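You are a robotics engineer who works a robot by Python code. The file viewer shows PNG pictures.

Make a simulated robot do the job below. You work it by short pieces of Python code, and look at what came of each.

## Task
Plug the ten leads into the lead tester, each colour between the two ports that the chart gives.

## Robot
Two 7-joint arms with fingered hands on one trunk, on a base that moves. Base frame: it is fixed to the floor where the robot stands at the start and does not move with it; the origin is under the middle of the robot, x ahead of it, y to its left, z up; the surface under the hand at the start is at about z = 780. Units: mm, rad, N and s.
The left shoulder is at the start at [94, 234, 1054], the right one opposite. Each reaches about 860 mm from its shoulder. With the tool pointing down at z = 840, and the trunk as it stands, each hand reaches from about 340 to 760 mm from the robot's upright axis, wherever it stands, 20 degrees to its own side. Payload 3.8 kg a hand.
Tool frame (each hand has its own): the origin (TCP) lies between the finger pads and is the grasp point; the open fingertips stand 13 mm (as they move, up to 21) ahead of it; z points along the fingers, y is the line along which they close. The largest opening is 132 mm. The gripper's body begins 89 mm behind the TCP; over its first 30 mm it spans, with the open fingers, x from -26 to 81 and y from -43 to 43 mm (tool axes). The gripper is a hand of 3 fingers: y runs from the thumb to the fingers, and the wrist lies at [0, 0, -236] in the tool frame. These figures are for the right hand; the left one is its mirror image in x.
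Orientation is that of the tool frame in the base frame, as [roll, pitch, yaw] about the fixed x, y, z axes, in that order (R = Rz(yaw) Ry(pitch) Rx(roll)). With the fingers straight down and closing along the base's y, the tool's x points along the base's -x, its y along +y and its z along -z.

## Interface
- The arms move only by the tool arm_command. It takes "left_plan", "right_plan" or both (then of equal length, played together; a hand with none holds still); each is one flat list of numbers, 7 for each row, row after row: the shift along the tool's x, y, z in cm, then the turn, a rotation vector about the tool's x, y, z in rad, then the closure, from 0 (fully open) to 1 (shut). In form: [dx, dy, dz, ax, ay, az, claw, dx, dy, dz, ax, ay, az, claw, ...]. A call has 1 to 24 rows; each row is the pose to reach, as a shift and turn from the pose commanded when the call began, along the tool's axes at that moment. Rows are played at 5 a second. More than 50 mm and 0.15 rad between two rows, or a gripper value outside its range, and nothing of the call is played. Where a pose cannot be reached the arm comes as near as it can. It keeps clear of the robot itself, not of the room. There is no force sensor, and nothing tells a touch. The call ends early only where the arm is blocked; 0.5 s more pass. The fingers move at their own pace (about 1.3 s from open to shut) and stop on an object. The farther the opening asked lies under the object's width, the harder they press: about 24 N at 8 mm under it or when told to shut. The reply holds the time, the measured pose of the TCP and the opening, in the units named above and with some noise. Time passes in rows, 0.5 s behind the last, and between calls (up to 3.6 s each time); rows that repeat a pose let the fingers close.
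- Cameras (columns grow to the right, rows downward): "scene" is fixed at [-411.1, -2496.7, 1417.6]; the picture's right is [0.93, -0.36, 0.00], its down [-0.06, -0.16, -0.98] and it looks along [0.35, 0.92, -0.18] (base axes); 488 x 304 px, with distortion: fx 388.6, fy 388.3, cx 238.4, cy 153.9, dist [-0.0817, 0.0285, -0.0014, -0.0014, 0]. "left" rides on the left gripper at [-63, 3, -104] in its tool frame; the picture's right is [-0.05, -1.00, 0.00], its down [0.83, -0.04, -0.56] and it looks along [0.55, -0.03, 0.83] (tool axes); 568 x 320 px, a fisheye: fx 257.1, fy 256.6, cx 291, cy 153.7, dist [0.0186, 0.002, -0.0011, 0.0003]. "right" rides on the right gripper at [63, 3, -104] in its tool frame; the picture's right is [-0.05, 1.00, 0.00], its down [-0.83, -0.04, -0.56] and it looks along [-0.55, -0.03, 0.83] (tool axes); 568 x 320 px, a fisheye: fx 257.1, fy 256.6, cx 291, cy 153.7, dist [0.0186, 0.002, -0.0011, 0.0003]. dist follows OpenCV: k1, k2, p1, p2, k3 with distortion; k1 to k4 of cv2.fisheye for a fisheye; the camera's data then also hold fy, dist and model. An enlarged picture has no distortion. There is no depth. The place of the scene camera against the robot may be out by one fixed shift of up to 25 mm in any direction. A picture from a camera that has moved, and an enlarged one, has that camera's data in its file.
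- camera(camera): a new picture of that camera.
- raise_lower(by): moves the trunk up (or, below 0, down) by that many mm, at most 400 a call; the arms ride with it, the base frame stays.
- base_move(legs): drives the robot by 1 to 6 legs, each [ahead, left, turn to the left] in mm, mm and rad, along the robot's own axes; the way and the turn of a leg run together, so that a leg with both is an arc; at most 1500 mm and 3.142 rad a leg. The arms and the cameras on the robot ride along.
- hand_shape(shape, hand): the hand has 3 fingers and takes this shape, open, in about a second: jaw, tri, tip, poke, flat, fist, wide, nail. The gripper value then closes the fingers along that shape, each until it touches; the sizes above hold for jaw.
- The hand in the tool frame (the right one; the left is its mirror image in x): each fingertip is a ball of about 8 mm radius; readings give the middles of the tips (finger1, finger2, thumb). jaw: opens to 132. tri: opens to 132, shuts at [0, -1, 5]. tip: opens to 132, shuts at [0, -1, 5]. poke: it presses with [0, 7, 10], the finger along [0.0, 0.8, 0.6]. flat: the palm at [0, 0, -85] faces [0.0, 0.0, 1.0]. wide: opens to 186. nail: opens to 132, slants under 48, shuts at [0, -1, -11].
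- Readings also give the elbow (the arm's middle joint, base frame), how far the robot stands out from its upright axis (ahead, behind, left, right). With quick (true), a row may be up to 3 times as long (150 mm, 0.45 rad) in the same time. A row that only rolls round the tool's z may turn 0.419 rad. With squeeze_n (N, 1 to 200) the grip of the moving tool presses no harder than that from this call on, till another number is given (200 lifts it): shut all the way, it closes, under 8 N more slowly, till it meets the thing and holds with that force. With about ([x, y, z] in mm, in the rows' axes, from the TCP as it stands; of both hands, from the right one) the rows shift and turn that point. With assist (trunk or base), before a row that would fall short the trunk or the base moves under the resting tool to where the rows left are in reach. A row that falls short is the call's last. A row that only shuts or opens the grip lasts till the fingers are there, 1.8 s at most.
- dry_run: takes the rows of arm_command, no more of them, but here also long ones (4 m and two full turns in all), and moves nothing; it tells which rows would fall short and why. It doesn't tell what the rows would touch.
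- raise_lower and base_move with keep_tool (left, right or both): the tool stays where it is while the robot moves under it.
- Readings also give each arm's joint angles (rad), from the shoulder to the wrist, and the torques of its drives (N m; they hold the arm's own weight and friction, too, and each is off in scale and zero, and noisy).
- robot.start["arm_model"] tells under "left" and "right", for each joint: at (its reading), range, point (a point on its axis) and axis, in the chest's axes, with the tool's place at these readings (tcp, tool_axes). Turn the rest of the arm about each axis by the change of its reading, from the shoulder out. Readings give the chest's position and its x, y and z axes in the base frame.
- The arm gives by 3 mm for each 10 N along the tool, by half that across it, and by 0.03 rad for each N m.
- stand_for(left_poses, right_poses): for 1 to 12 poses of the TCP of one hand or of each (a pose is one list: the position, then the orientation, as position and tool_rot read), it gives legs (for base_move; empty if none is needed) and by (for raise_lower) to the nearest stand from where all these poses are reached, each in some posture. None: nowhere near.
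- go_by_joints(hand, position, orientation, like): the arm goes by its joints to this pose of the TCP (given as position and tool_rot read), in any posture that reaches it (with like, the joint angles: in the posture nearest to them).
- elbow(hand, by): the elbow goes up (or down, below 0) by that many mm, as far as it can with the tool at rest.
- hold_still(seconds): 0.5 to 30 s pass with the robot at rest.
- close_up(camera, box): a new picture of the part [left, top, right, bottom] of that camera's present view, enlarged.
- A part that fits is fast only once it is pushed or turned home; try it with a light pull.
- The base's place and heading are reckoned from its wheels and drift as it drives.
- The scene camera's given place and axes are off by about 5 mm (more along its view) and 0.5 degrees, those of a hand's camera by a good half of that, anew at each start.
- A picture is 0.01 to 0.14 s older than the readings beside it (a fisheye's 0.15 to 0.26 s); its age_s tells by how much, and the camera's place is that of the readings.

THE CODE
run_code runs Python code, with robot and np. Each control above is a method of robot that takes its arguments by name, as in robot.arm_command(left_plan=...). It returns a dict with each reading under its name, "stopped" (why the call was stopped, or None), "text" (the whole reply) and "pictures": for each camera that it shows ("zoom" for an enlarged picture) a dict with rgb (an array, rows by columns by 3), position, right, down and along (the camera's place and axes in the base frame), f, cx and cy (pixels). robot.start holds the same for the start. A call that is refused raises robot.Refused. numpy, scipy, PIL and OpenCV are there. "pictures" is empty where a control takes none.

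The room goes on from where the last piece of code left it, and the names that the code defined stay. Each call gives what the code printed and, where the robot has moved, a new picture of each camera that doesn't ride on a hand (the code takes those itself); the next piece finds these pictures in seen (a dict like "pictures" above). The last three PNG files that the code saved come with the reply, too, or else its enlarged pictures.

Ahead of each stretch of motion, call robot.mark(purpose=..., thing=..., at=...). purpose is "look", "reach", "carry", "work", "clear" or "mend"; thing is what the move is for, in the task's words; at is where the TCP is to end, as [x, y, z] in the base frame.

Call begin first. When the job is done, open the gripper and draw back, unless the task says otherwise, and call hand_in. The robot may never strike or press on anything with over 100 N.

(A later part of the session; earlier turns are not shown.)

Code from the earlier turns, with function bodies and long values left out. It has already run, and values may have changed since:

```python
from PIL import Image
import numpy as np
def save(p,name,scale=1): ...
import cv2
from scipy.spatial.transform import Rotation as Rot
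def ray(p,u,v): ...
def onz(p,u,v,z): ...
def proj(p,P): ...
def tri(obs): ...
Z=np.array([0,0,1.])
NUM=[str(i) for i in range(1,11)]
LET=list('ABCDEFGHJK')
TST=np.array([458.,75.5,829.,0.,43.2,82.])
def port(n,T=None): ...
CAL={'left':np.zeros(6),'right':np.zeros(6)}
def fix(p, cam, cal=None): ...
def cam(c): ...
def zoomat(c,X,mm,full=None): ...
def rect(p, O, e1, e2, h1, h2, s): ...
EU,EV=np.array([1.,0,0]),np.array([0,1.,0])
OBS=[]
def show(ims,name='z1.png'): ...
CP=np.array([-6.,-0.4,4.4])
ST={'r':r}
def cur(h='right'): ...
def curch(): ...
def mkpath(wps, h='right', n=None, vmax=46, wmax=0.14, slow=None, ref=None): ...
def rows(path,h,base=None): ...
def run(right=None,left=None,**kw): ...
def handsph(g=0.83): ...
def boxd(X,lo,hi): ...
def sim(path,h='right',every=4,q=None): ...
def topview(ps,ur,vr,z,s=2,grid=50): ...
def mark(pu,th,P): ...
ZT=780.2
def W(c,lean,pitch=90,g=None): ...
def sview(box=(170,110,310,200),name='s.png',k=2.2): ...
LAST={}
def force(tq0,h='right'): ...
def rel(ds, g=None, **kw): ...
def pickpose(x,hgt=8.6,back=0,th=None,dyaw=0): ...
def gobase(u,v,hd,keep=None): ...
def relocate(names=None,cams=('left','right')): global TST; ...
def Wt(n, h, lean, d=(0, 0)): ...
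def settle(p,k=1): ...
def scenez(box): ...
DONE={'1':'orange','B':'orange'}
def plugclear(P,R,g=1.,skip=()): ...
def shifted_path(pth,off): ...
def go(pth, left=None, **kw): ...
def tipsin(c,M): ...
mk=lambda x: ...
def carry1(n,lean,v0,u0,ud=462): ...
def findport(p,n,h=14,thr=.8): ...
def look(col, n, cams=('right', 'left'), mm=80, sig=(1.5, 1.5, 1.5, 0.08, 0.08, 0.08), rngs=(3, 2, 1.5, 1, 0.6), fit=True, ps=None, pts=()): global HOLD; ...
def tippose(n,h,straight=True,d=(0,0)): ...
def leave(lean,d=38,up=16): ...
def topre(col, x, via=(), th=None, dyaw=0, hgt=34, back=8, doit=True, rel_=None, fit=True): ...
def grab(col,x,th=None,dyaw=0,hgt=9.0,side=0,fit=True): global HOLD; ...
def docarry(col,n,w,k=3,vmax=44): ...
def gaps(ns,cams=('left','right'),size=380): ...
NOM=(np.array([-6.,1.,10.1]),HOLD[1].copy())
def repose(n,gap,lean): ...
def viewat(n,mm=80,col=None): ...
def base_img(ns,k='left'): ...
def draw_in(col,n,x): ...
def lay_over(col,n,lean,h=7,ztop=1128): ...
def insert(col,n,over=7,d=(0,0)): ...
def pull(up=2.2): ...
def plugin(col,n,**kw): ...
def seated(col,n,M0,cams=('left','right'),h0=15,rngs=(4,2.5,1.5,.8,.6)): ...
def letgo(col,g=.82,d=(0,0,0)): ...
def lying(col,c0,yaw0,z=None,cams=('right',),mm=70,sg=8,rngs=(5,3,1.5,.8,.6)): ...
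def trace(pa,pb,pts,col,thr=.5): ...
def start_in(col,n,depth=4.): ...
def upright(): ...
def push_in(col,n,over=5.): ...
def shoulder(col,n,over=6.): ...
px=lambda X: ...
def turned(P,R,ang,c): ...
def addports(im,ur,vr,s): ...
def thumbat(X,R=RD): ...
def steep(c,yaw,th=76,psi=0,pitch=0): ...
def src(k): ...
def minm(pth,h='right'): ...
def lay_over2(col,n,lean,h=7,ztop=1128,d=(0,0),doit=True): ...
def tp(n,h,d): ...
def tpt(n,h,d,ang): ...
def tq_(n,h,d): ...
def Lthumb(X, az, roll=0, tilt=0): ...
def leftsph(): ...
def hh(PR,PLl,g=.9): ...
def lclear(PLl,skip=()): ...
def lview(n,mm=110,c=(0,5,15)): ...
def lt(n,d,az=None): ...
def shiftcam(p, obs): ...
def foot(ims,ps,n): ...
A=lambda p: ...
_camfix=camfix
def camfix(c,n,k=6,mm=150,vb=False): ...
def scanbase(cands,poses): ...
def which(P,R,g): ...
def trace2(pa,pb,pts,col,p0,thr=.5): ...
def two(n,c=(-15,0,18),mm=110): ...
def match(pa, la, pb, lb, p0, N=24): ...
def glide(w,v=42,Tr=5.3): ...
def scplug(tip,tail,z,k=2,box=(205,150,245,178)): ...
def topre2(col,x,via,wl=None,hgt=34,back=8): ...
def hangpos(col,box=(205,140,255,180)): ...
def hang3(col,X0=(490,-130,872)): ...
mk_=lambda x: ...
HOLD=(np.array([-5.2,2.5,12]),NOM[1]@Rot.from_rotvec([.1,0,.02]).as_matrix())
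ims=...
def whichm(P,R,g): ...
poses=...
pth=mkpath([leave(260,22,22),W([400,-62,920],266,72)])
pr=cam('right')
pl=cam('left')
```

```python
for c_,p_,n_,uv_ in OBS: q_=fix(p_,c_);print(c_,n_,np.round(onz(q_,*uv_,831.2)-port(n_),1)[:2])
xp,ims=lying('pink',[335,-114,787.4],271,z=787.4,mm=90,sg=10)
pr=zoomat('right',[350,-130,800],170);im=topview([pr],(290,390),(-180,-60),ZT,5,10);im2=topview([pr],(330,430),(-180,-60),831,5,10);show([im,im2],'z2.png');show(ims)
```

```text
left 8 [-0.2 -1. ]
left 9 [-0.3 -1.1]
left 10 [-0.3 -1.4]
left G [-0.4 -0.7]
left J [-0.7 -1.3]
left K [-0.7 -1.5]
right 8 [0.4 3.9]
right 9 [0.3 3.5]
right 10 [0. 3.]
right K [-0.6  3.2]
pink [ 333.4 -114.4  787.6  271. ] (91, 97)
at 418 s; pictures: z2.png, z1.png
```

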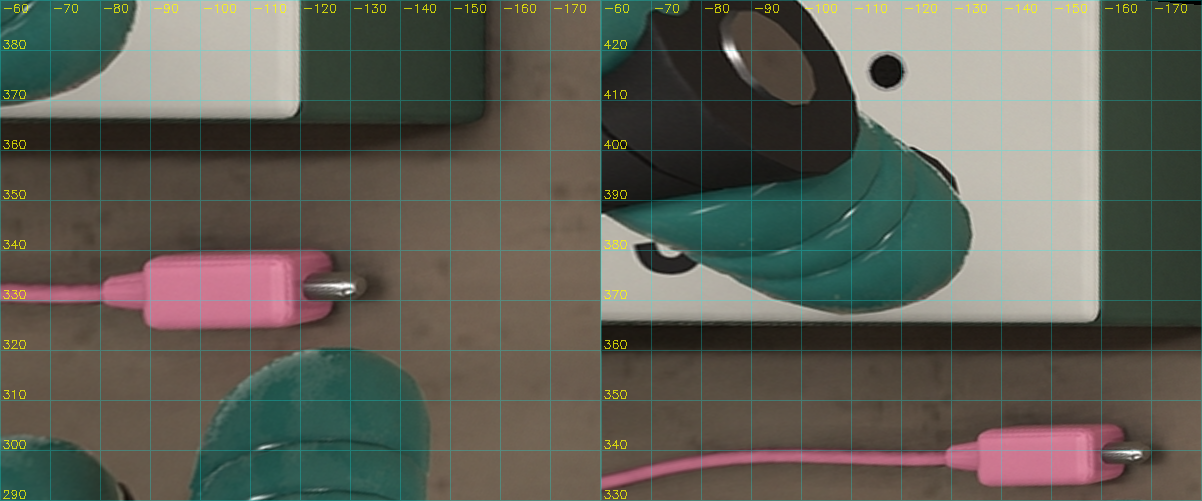

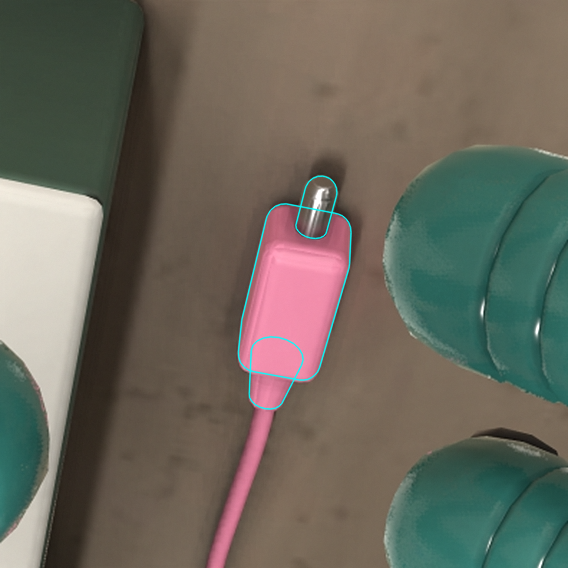

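```python
TST[1]+=1.;TST[2]=831.5
ft=np.array(ST['r']['right_fingertips']);R_=pickpose([0,0,787.4,305],9)[1]
def thumbpose(X,R_): return np.array(X,float)-R_@np.array([-.3,-20.2,4.4]),R_,.83
T1=np.array([xp[0]+16.5,xp[1]+5,ZT+8.8])
w=[W([335,-165,885],290,26),thumbpose(T1+[-2,0,24],R_)]
pth=settle(mkpath(w,slow=6),2);sim(pth,every=0);print(minm(pth),[whichm(*a)[0] for a in pth],whichm(*thumbpose(T1,R_)),whichm(*thumbpose(T1+Z*10,R_)))
txt=robot.dry_run(right_plan=rows(pth[::-2][::-1]+[thumbpose(T1,R_),thumbpose(T1+[-30,0,0],R_)],'right'))['text'].split('\n')[0];print(txt)
if 'every row' in txt:
    go(pth);xp,ims=lying('pink',xp,xp[3],z=787.4,mm=110);P,R=cur();print(np.round(np.array(ST['r']['right_fingertips'])@R.T+P-[xp[0],xp[1],ZT],1),whichm(P,R,.83));show(ims);sview((195,140,245,185),'s.png',1.6)
```

```text
14 rows; clearance {'table': (25, 11), 'tester': (8, 10), 'chart': (255, 13), 'wall': (453, 0), 'hook': (407, 0)}
(14, np.float64(0.2), 0, np.float64(0.0)) [np.float64(88.2), np.float64(84.5), np.float64(79.0), np.float64(72.2), np.float64(64.3), np.float64(56.0), np.float64(47.7), np.float64(36.3), np.float64(20.9), np.float64(10.2), np.float64(9.8), np.float64(10.7), np.float64(10.7), np.float64(10.7)] (np.float64(8.6), 31, np.float64(1.4)) (np.float64(8.6), 31, np.float64(11.4))
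every row is in reach
right t 421.3 pinch [ 331.6 -124.2  814.7] w 23.8 q [ 2.55 -0.15 -2.06  1.72 -1.29  1.59  1.17] el [ 283. -124. 1193.] stopped None
pink [ 333.5 -115.4  787.4  271.6] (88, 106)
[[ -2.9 -27.2  52.9]
 [-18.3 -22.3  35.6]
 [ 15.7   4.1  33.8]] (np.float64(10.7), 31, np.float64(25.9))
at 421 s; pictures: scene, z1.png, s.png
```

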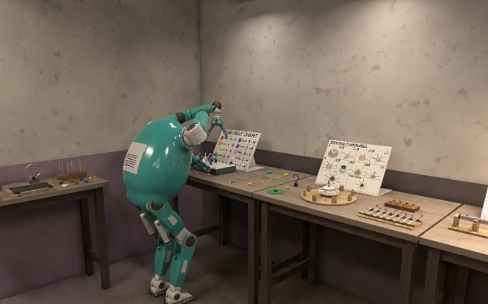

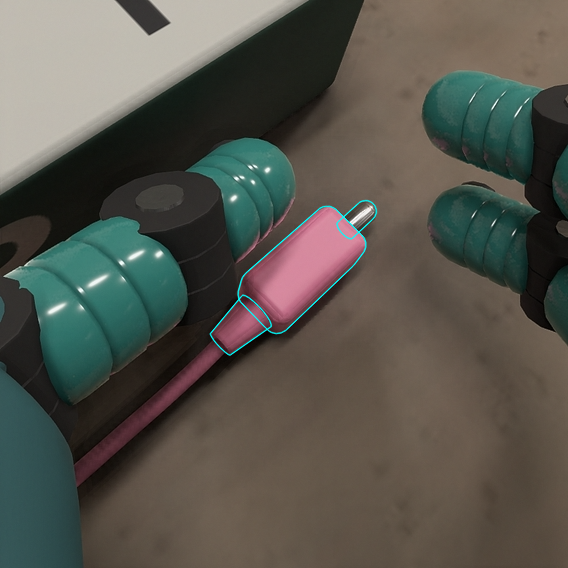

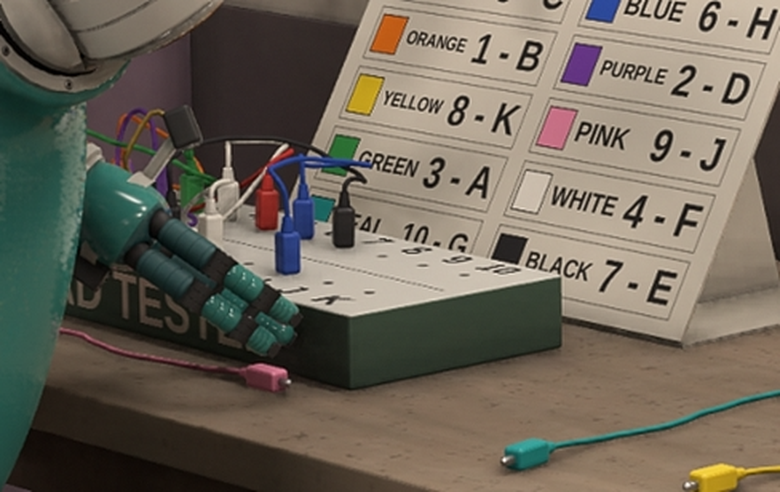

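```python
T1=np.array([xp[0]+17,xp[1]+4,ZT+9.3])
pth=[thumbpose(T1+d,R_) for d in([0,0,17],[0,0,7],[0,0,1],[-2,0,0],[-11,0,0],[-21,0,0],[-29,0,0],[-30,0,0],[-29,0,6],[-29,1,16],[-29,1,18],[-29,1,18])]
mark('work','pink lead',pth[7][0]);go(pth)
xp,ims=lying('pink',[xp[0]-27,xp[1]],280,z=787.4,mm=110,sg=10);show(ims)
```

```text
right t 423.9 pinch [ 303.3 -123.5  808.8] w 21.4 q [ 2.56 -0.19 -2.03  1.75 -1.25  1.59  1.24] el [ 272. -117. 1187.] stopped None
pink [ 306.4 -115.8  787.7  269.3] (96, 106)
at 424 s; pictures: scene, z1.png
```

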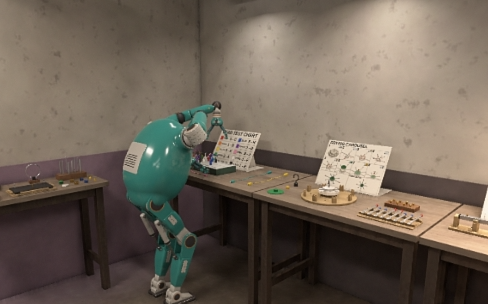

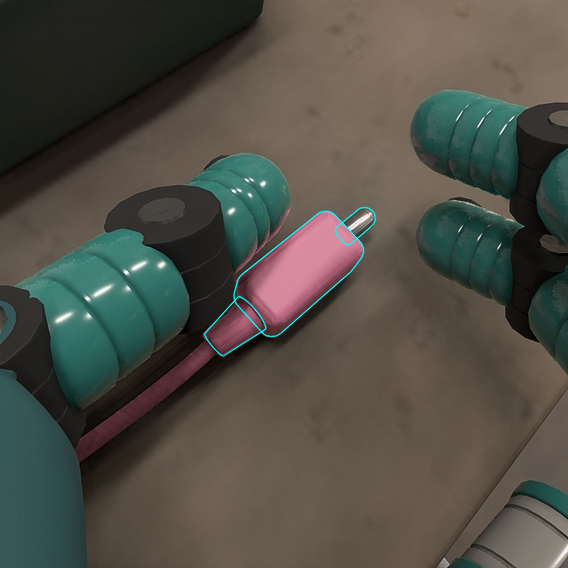

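```python
print(whichm(*pickpose(xp,9,0,None,8),.85),whichm(*pickpose(xp,22,2,None,8),.83))
mark('reach','pink lead',pickpose(xp,9,0,None,8)[0])
go(settle(mkpath([(*pickpose(xp,22,2,None,8),.83)]),1))
xp,ims=lying('pink',xp,xp[3],z=787.4,mm=75,sg=4)
ims+=grab('pink',xp,dyaw=277.5-xp[3]);print(LAST['gripok'],HOLD[0],HOLD[1][:,0]);show(ims)
```

```text
(np.float64(6.0), 31, np.float64(1.3)) (np.float64(5.2), 31, np.float64(13.9))
right t 425.3 pinch [ 305.8 -108.1  801.6] w 21.4 q [ 2.41 -0.2  -2.09  1.35 -0.98  1.75  1.25] el [ 294. -124. 1146.] stopped None
pink [ 307.2 -113.8  787.3  267.5] (103, 103)
right t 426.5 pinch [ 308.8 -107.9  791.5] w 19.7 q [ 2.38 -0.21 -2.1   1.33 -1.    1.73  1.24] el [ 291. -123. 1137.] stopped None
err [-1.3  1.1 -2.1]
right t 428.2 pinch [ 307.3 -106.1  788.5] w 8.4 q [ 2.38 -0.22 -2.1   1.33 -1.    1.73  1.24] el [ 292. -121. 1135.] stopped None
[[12.1, -0.2, 0.0], [-11.9, 14.9, 4.7], [0.4, -6.9, 0.9]] gap 9.3
pink shift(a,side,top) [1.9 1.6 0.1] rot deg [0.2 0.3 9.1] (24, 25)
tips in plug frame (a,side,top): [[-3.3, 12.1, 16.2], [-8.8, -12.3, 2.1], [-10.0, 12.9, 4.5]]
True [-3.4249909   4.876176   12.45143867] [0.51982956 0.2033105  0.82972409]
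at 428 s; pictures: scene, z1.png
```

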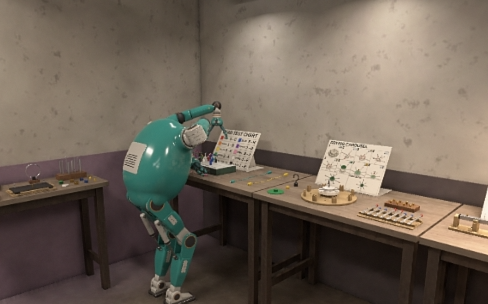

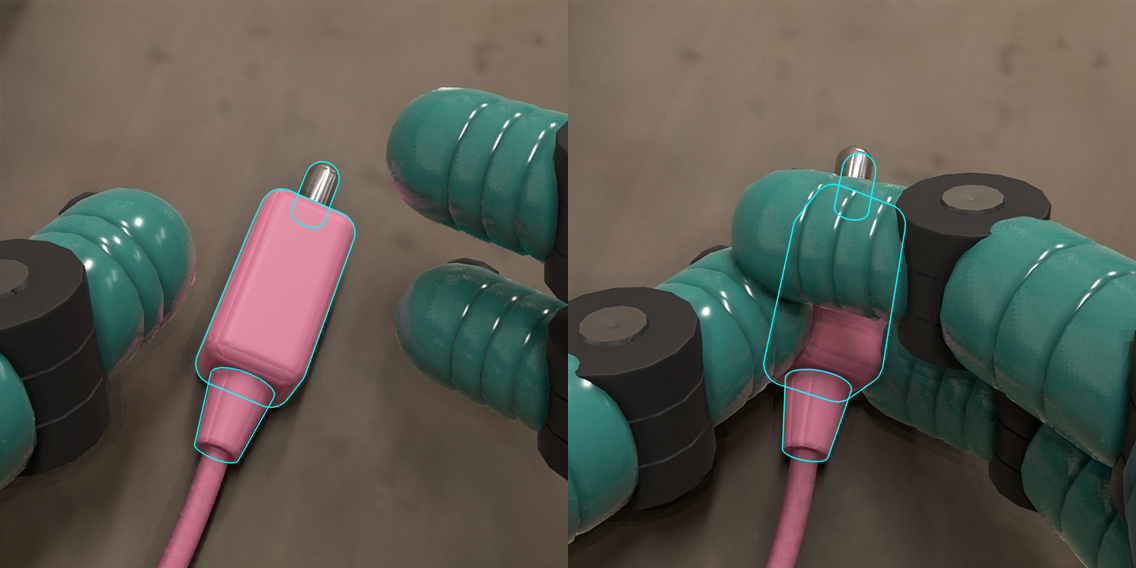

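```python
HOLD=(np.array([-4,3,12.]),NOM[1]@Rot.from_rotvec([.1,0,.03]).as_matrix())
w=[W([303,-112,850],278,8),W([302,-135,960],270,45),W([303,-175,1040],258,78),W([310,-225,1072],250,88),W([385,-300,1090],243,90),W([470,-362,1096],238,90),W([502,-378,1096],238,90)]
pth=mkpath(w,vmax=32);print(minm(pth),[whichm(*a)[0] for a in pth[:3]]);sim(pth,every=4);txt=robot.dry_run(right_plan=rows(pth[::-2][::-1],'right'))['text'].split('\n')[0];print(txt)
if 'every row' in txt:
    mark('carry','pink lead',Wt('9',-9,238)[0]);run(pth);sview((215,120,295,195),'s.png',1.7)
```

```text
(22, np.float64(0.07), 12, np.float64(0.0)) [np.float64(12.5), np.float64(28.7), np.float64(58.4)]
3 [ 2.57  0.25 -1.82  1.79 -1.02  1.59  1.35] e0 m0.40 [ 326. -227. 1252.]
7 [ 2.46  0.83 -1.48  2.14 -1.08  1.45  1.45] e0 m0.37 [ 338. -412. 1268.]
11 [ 2.29  1.4  -1.16  2.41 -1.05  1.23  1.47] e0 m0.11 [ 257. -576. 1234.]
15 [ 1.99  1.8  -0.91  2.3  -0.94  1.23  1.19] e0 m0.21 [ 152. -646. 1201.]
19 [ 1.92  1.75 -0.98  1.94 -1.    1.32  0.96] e0 m0.57 [ 168. -644. 1193.]
21 [ 1.92  1.68 -1.01  1.77 -1.03  1.37  0.86] e0 m0.64 [ 191. -636. 1188.]
22 rows; clearance {'table': (16, 0), 'tester': (11, 0), 'chart': (258, 0), 'wall': (325, 21), 'hook': (306, 21)}
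every row is in reach
right t 433.8 pinch [ 503.1 -377.1 1098.7] w 5.4 q [ 2.41  1.7  -1.61  1.77 -0.94  1.26  0.78] el [ 177. -629. 1221.] stopped None
at 434 s; pictures: scene, s.png
```

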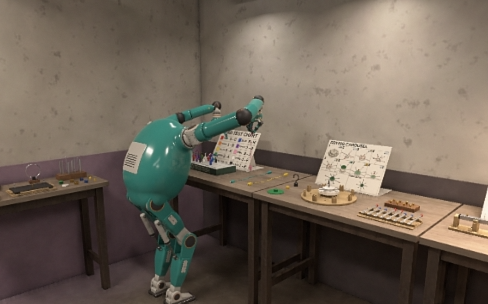

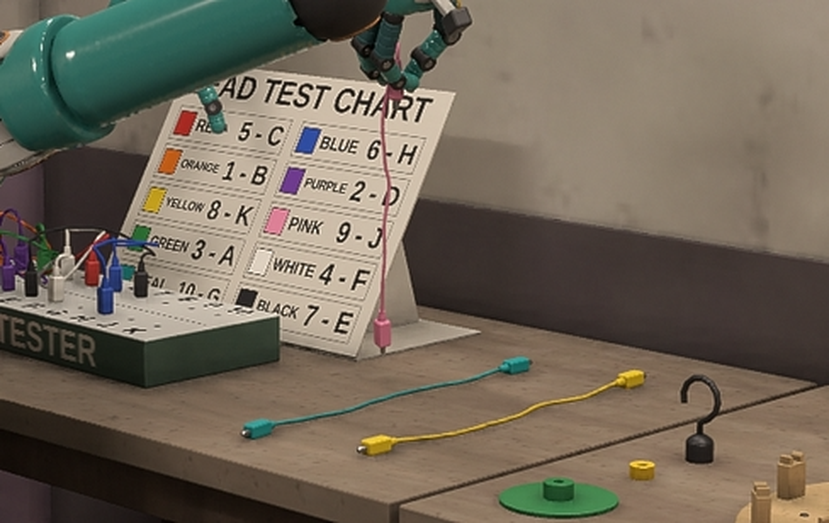

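```python
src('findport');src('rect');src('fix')
g,no,e=_camfix('left','9',6);print(no,e)
pl=g(zoomat('left',[457,-70,831.5],260));im=topview([pl],(355,560),(-175,40),TST[2],4,20);Image.fromarray(im).save('z1.png')
print(port('9'),port('J'))
```

```text
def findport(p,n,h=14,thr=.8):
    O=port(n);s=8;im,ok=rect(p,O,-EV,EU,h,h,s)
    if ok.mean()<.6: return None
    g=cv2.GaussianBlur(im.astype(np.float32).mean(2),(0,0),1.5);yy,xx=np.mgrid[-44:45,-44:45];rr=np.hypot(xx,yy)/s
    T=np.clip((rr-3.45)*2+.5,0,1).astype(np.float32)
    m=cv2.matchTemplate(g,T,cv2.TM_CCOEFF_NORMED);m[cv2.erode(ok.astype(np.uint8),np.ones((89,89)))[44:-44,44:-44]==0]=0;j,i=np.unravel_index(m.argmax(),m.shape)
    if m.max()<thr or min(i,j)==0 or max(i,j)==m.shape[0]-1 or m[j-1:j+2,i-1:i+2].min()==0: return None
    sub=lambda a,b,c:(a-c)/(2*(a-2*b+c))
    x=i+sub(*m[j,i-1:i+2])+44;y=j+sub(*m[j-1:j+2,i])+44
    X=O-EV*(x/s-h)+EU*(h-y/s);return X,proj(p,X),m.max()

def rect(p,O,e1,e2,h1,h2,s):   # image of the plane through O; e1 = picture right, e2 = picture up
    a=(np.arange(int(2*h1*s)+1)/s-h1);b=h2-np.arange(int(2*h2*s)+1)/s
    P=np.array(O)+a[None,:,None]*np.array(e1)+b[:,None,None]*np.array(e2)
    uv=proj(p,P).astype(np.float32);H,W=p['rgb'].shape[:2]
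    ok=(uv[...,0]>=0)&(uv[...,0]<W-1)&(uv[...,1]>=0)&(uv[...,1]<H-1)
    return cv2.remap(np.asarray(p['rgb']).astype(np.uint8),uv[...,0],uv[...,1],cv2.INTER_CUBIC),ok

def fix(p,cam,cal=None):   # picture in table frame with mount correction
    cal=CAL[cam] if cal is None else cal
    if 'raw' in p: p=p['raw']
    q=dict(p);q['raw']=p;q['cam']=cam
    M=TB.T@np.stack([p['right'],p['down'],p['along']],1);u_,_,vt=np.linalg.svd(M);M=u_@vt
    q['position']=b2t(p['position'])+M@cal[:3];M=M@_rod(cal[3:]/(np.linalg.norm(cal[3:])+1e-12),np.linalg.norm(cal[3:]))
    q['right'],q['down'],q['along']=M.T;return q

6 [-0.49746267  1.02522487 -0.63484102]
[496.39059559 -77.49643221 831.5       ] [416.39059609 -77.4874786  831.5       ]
at 438 s; pictures: z1.png
```

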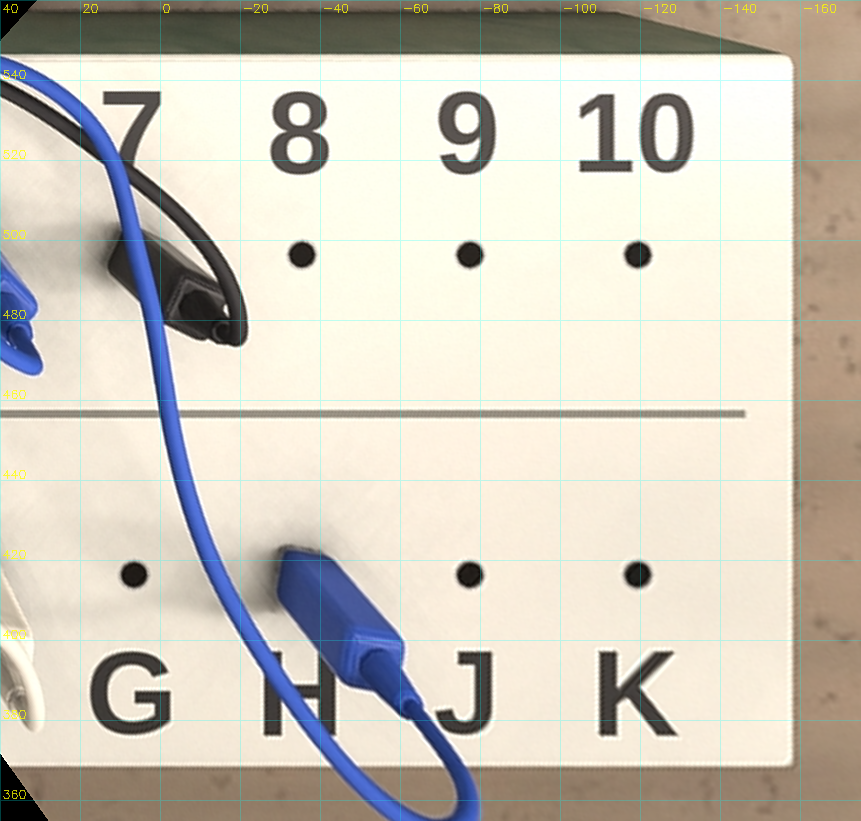

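```python
LM={}
def lpos(n): return port(n)+EU*(30.5 if n in NUM else -30)
def addlm(p,ns):
    for n in ns:
        im,ok=rect(p,lpos(n),-EV,EU,17 if n=='10' else 13,13,6);LM[n]=cv2.GaussianBlur(np.log(im.astype(np.float32).mean(2)+10),(0,0),1.5)
addlm(pl,['8','9','10','G','J','K'])
def findlabel(p,n,m_=8,thr=.88):
    T=LM[n];s=6;h1=(T.shape[1]-1)/2/s+m_;h2=(T.shape[0]-1)/2/s+m_;O=lpos(n);im,ok=rect(p,O,-EV,EU,h1,h2,s)
    if ok.mean()<.6: return None
    g=cv2.GaussianBlur(np.log(im.astype(np.float32).mean(2)+10),(0,0),1.5);m=cv2.matchTemplate(g,T,cv2.TM_CCOEFF_NORMED)
    m[cv2.matchTemplate(ok.astype(np.float32),np.ones_like(T),cv2.TM_CCORR)<T.size-1]=0;j,i=np.unravel_index(m.argmax(),m.shape)
    if m.max()<thr or min(i,j)==0 or j==m.shape[0]-1 or i==m.shape[1]-1 or m[j-1:j+2,i-1:i+2].min()==0: return None
    sub=lambda a,b,c:(a-c)/(2*(a-2*b+c))
    X=O-EV*((i+sub(*m[j,i-1:i+2]))/s-m_)+EU*(m_-(j+sub(*m[j-1:j+2,i]))/s);return X,proj(p,X),m.max()
def camfix(c,n,k=6,mm=150,vb=False):
    full=cam(c);L=[(port(j),j,0) for j in NUM+LET if j not in DONE]+[(lpos(j),j,1) for j in LM];L=sorted(L,key=lambda a:np.linalg.norm(a[0]-port(n)))[:k+2];ob=[];pics=[]
    for X,j,lab in L:
        d=X-full['position'];d/=np.linalg.norm(d);uv=proj(full,X)
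        if d@full['along']<0.45 or not(0<uv[0]<568 and -60<uv[1]<320): continue
        p=next((p for p in pics if rect(p,X,-EV,EU,20 if lab else 12,18 if lab else 12,1)[1].all()),None)
        if p is None:
            try: p=zoomat(c,X,mm,full);pics.append(p)
            except robot.Refused: continue
        f=findlabel(p,j) if lab else findport(p,j,17,.87)
        if f: ob.append((p,X,f[1]))
        if vb: print(j,lab,f and (np.round(f[0]-X,1)[:2],round(float(f[2]),2)))
    if not ob: return (lambda p:p),0,np.zeros(3)
    def f(x): return np.concatenate([np.cross(ray(q,*uv),X-q['position'])/.1 for p,X,uv in ob for q in[fix(p,c,CAL[c]+x)]])
    x=np.zeros(6);sg=np.array([2,2,2,.003,.003,.003])
    for it in range(8):
        r0=f(x);J=np.stack([f(x+e)-r0 for e in np.eye(6)*sg*1e-3],1)*1e3;w=np.repeat(1/(1+(r0.reshape(-1,3)**2).sum(1)/(9*(4**max(0,4-it)))),3)
        x=x-sg*np.linalg.solve(J.T@(J*w[:,None])+np.eye(6),J.T@(w*r0)+x/sg)
    if vb: print(np.round(np.linalg.norm(f(x).reshape(-1,3),axis=1)*.1,2),x)
    return (lambda p:fix(p,c,CAL[c]+x)),int((w[::3]>.5).sum()),fix(full,c,CAL[c]+x)['position']-full['position']
print(camfix('left','9',10,vb=True)[1:]);print(camfix('right','9',10,vb=True)[1:])
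ps_=scenez((240,140,275,185));ps_['position']=ps_['position']+[1.6,-1.3,3.15];save(ps_,'s.png',1.6);pl2=zoomat('left',[515,-345,830],250);show([pl2['rgb']],'z1.png')
```

```text
9 0 (array([-0.1, -1.8]), 0.98)
9 1 (array([ 0. , -1.9]), 1.0)
8 0 (array([ 0. , -1.6]), 0.98)
10 0 (array([-0.1, -1.9]), 0.98)
10 1 (array([-0. , -2.1]), 1.0)
8 1 (array([ 0.1, -1.8]), 1.0)
J 0 (array([-0.3, -1.7]), 0.98)
K 0 (array([-0.3, -1.8]), 0.98)
J 1 (array([-0.4, -1.8]), 0.99)
G 0 (array([-0.1, -1.4]), 0.98)
K 1 (array([-0.5, -1.9]), 0.99)
G 1 (array([-0.2, -1.4]), 1.0)
[0.03 0.05 0.04 0.06 0.04 0.04 0.03 0.06 0.07 0.04 0.03 0.02] [-1.0488269  -0.7627305   0.2649684   0.00059818 -0.0000471  -0.00141234]
(12, array([-0.490904  ,  1.02583629, -0.67725705]))
9 0 (array([ 1.2, -0.9]), 0.98)
9 1 (array([ 1. , -1.9]), 1.0)
8 0 (array([ 1.4, -1.1]), 0.98)
10 0 (array([ 1. , -0.9]), 0.98)
10 1 (array([ 0.8, -1.9]), 1.0)
8 1 None
J 0 (array([ 1.2, -0.5]), 0.98)
K 0 (array([ 0.9, -0.5]), 0.98)
J 1 None
G 0 None
K 1 (array([ 0.6, -1.3]), 0.99)
G 1 (array([ 1.3, -1.4]), 0.99)
[0.15 0.41 0.18 0.12 0.49 0.22 0.14 0.57 0.23] [ 0.38514422 -1.35033132  0.88816261 -0.00394552  0.00256396 -0.00095963]
(6, array([-0.04522603,  0.27247299, -1.63837622]))
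at 438 s; pictures: s.png, z1.png
```

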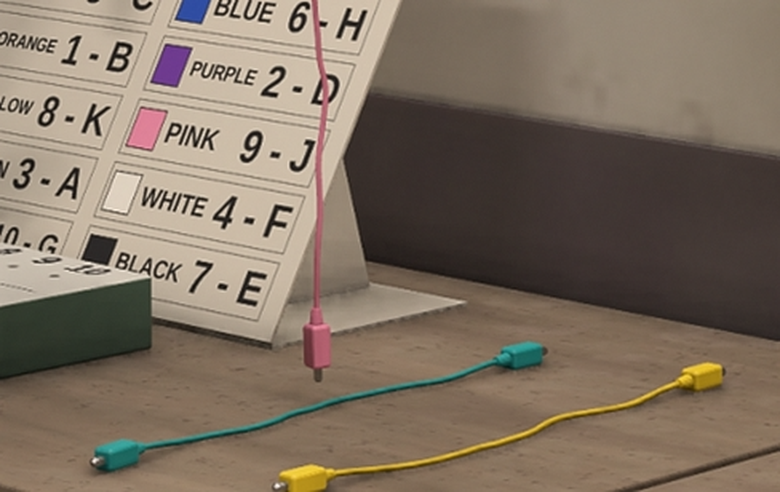

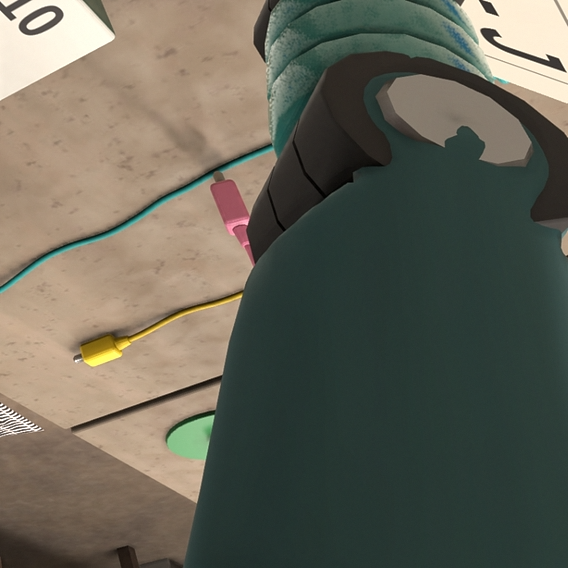

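```python
def lpos(n): return port(n)+EU*(30.5 if n in NUM else -30)-Z*.7
addlm(pl,['8','9','10','G','J','K'])
print(camfix('right','9',10,vb=True)[1:])
print(tri([(ps_,318/1.6,381/1.6),(pl2,218,174)]),cur()[0]+cur()[1]@CP)
```

```text
9 0 (array([ 1.2, -0.9]), 0.98)
9 1 (array([ 1.4, -0.5]), 1.0)
8 0 (array([ 1.4, -1.2]), 0.98)
10 0 (array([ 1. , -0.9]), 0.98)
10 1 (array([ 1.2, -0.4]), 1.0)
8 1 None
J 0 (array([ 1.2, -0.5]), 0.98)
K 0 (array([ 0.9, -0.5]), 0.98)
J 1 None
G 0 None
K 1 (array([1.1, 0.2]), 0.99)
G 1 (array([ 1.8, -0. ]), 0.99)
[0.12 0.28 0.2  0.09 0.33 0.16 0.17 0.2  0.16] [-0.51128972 -0.16518159  0.63635942 -0.00166737  0.00441571 -0.00214346]
(8, array([ 0.69678372,  0.3178485 , -0.32729227]))
(array([ 525.34969264, -337.77012499,  796.14147677]), [np.float64(0.3), np.float64(0.3)]) [ 503.05508727 -377.14978924 1098.73740476]
at 438 s; pictures: 2365_zoom.png, 2366_zoom.png
```

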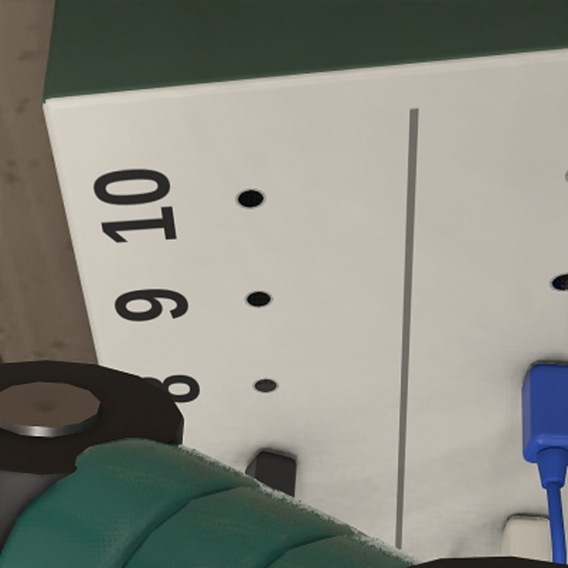

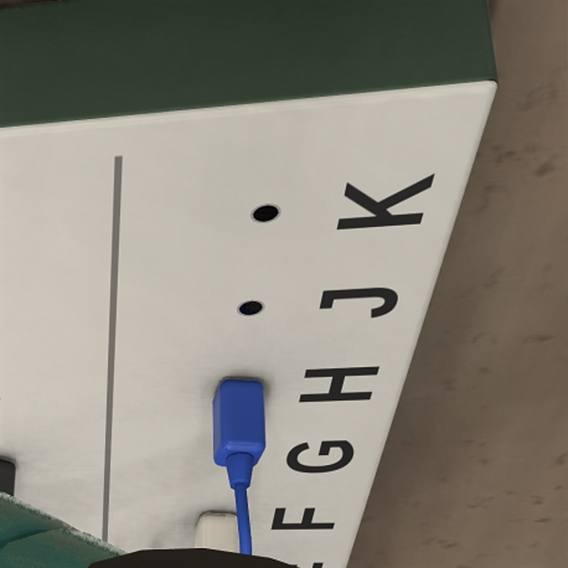

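```python
def lpos(n): return port(n)+EU*(30.5 if n in NUM else -30)-Z*.45
addlm(pl,['8','9','10','G','J','K'])
lean=236
w=[W([500,-384,1078],238,90),W([501,-345,1030],238,90),W([504,-265,985],237,90),W([502,-160,945],lean,90),Wt('9',42,lean,(0,-8)),Wt('9',7,lean)]
pth=settle(mkpath(w,vmax=29,slow=3),2);sim(pth,every=0);print(minm(pth),[plugclear(*a) for a in pth[-5:]],plugclear(*Wt('9',-9.6,lean)),min(hh(a,cur('left'))[0] for a in pth))
txt=robot.dry_run(right_plan=rows(pth[::-2][::-1],'right'))['text'].split('\n')[0];print(txt)
if 'every row' in txt:
    go(pth);pa,pb=two('9',(0,0,18),95);ims=look('pink','9',ps=[pa,pb],sig=(2,2,2,.1,.1,.1));show(foot(ims,(pa,pb),'9'));sview((205,140,275,190),'s.png',1.8)
```

```text
19 rows; clearance {'table': (70, 16), 'tester': (19, 16), 'chart': (116, 18), 'wall': (321, 13), 'hook': (277, 2)}
(19, np.float64(0.45), 8, np.float64(0.0)) [(61, 'H'), (57, 'H'), (55, 'H'), (55, 'H'), (55, 'H')] (51, 'H') 157.8
every row is in reach
right t 442.0 pinch [499.7 -77.7 871.9] w 4.6 q [ 2.21  0.94 -1.8   1.88 -1.47  0.58  1.43] el [ 358. -467. 1187.] stopped None
ports seen 4 9 dlt [-0.1  0.6  0.3]
pink 9 loc [] d [-0.2  0.7 -0.2] [-0.7 -1.4 -5.2] (84, 100) tip-port [0.1 3.5 9.6] tilt [-4.7  2. ] hold [-3.9  2.3 11.9] [0.49 0.25 0.83]
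t face 236.52161944303026
at 442 s; pictures: scene, z1.png, s.png
```

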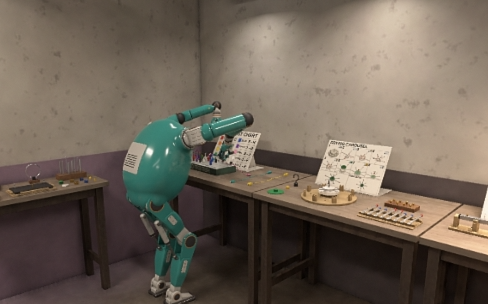

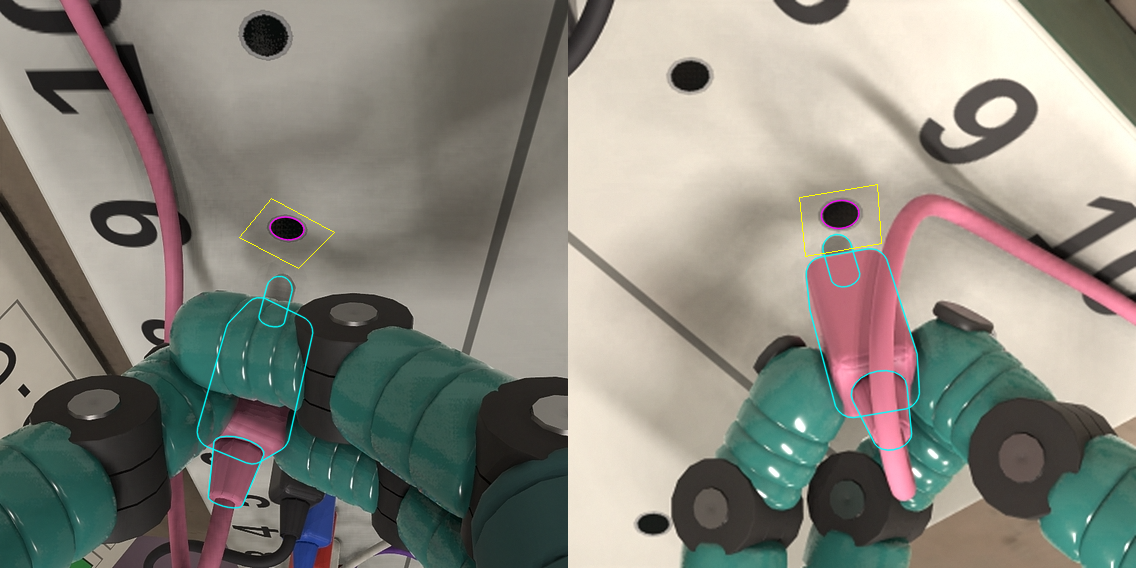

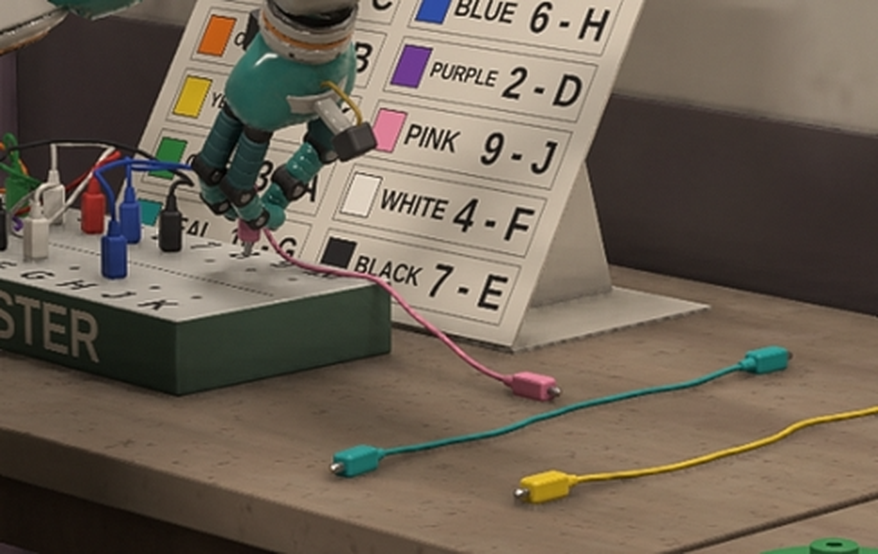

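```python
ims=start_in('pink','9',depth=4.5)
if LAST['seat'][0]<8:
    ims=push_in('pink','9',over=6.5)
show(ims);sview((235,160,270,182),'s.png',2)
```

```text
right t 443.7 pinch [497.  -81.4 860.7] w 4.8 q [ 2.22  0.92 -1.87  1.93 -1.72  0.54  1.62] el [ 357. -461. 1192.] stopped None
start: lag [-0.  -1.3  2.6] F [-1.4 -0.8  5.5]
pink 9 [(7, [-0.3, 1.0, -0.5]), (3, [0.6, 0.7, 0.7])] gap 7.00 off [0.4 0.2] tilt [-1.2  1.3] (86, 104)
tips in plug frame (a,side,top): [[-5.1, 11.1, 16.6], [-8.0, -13.2, 3.5], [-9.2, 12.2, 3.5]]
e [-0.6  0.7  0. ] off [ 0.6 -0.6 -3.5]
right t 445.3 pinch [495.3 -81.  853.5] w 5.2 q [ 2.2   0.91 -1.87  1.93 -1.75  0.53  1.65] el [ 358. -462. 1187.] stopped None
F [-0.8 -0.7  8.6]
pink 9 [(7, [-0.5, 0.8, -0.3]), (3, [0.9, -0.1, -0.5])] gap 0.40 off [0.4 0.3] tilt [-1.4  1.5] (93, 109)
tips in plug frame (a,side,top): [[-3.4, 10.5, 17.8], [-6.6, -13.4, 5.4], [-7.5, 11.5, 4.8]]
at 445 s; pictures: scene, z1.png, s.png
```

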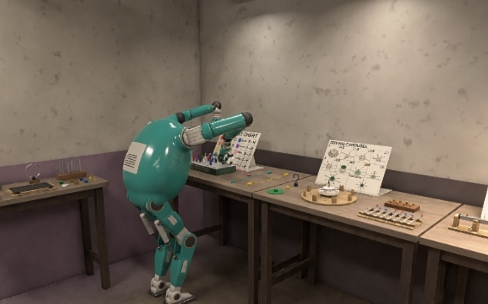

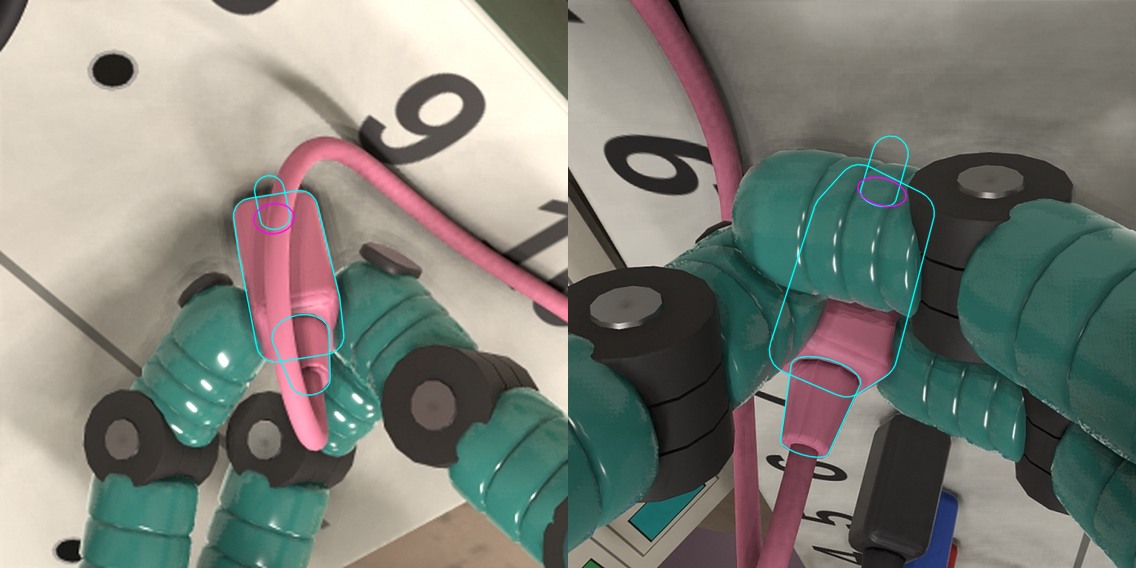

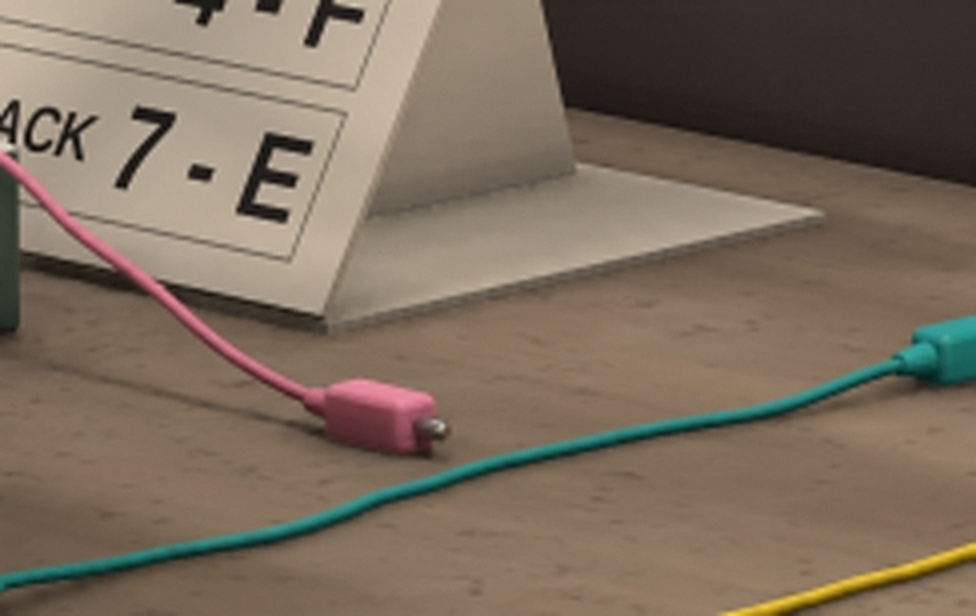

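```python
e=upright();rel([e*.6-Z*1.5,e-Z*3,e-Z*3,e-Z*3]);print('F',force(LAST['tq']))
ims=seated('pink','9',LAST['seat'][2],h0=14.2);show(ims)
x2=scplug((446,430),(305,398),787.4,2,(235,160,270,182))
```

```text
right t 446.3 pinch [496.1 -80.1 852.6] w 5.1 q [ 2.2   0.91 -1.87  1.93 -1.76  0.53  1.66] el [ 358. -458. 1186.] stopped None
F [-2.9 -4.  14.6]
pink 9 [(7, [-1.1, 1.1, 0.4]), (3, [1.4, -0.3, -0.8])] gap 0.21 off [0.4 0.3] tilt [-0.6  0.5] (91, 105)
tips in plug frame (a,side,top): [[-2.0, 11.8, 16.4], [-5.8, -11.7, 4.0], [-6.2, 12.7, 3.4]]
[ 537.6 -300.1  787.4  272.6] len 48.2
at 446 s; pictures: scene, z1.png
```

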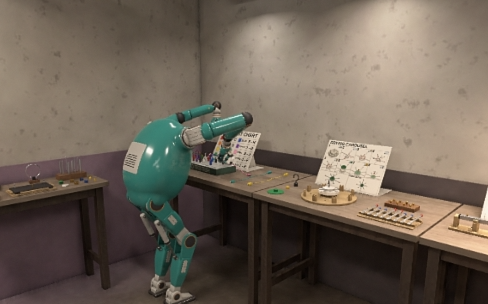

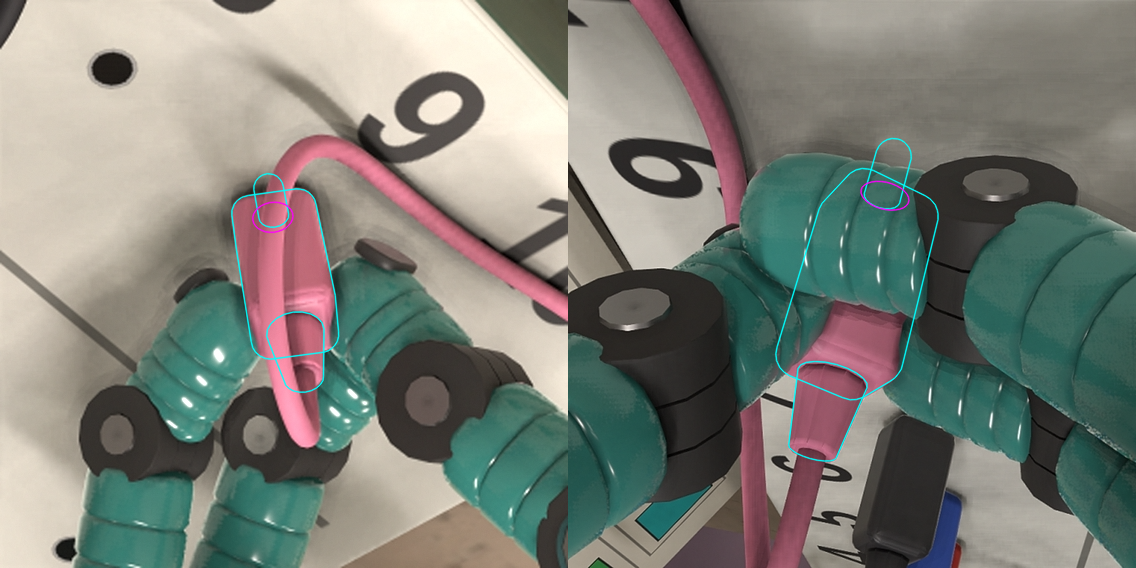

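```python
import inspect
print(DONE)
print(cur())
```

```text
{'1': 'orange', 'B': 'orange', 'C': 'red', '5': 'red', 'D': 'purple', '2': 'purple', '3': 'green', 'A': 'green', '4': 'white', 'F': 'white', 'E': 'black', '7': 'black', '6': 'blue', 'H': 'blue'}
(array([494.88434421, -87.39419805, 853.2       ]), array([[ 0.05635572, -0.96324595,  0.26264285],
       [-0.86548902,  0.08401414,  0.49383233],
       [-0.49774771, -0.25514478, -0.82894412]]))
at 446 s; pictures: none, as the robot has not moved
```

```python
sview((170,110,310,200))
save(cam('left'),'l.png',2);save(cam('right'),'r.png',2)
```

```text
at 446 s; pictures: s.png, l.png, r.png
```

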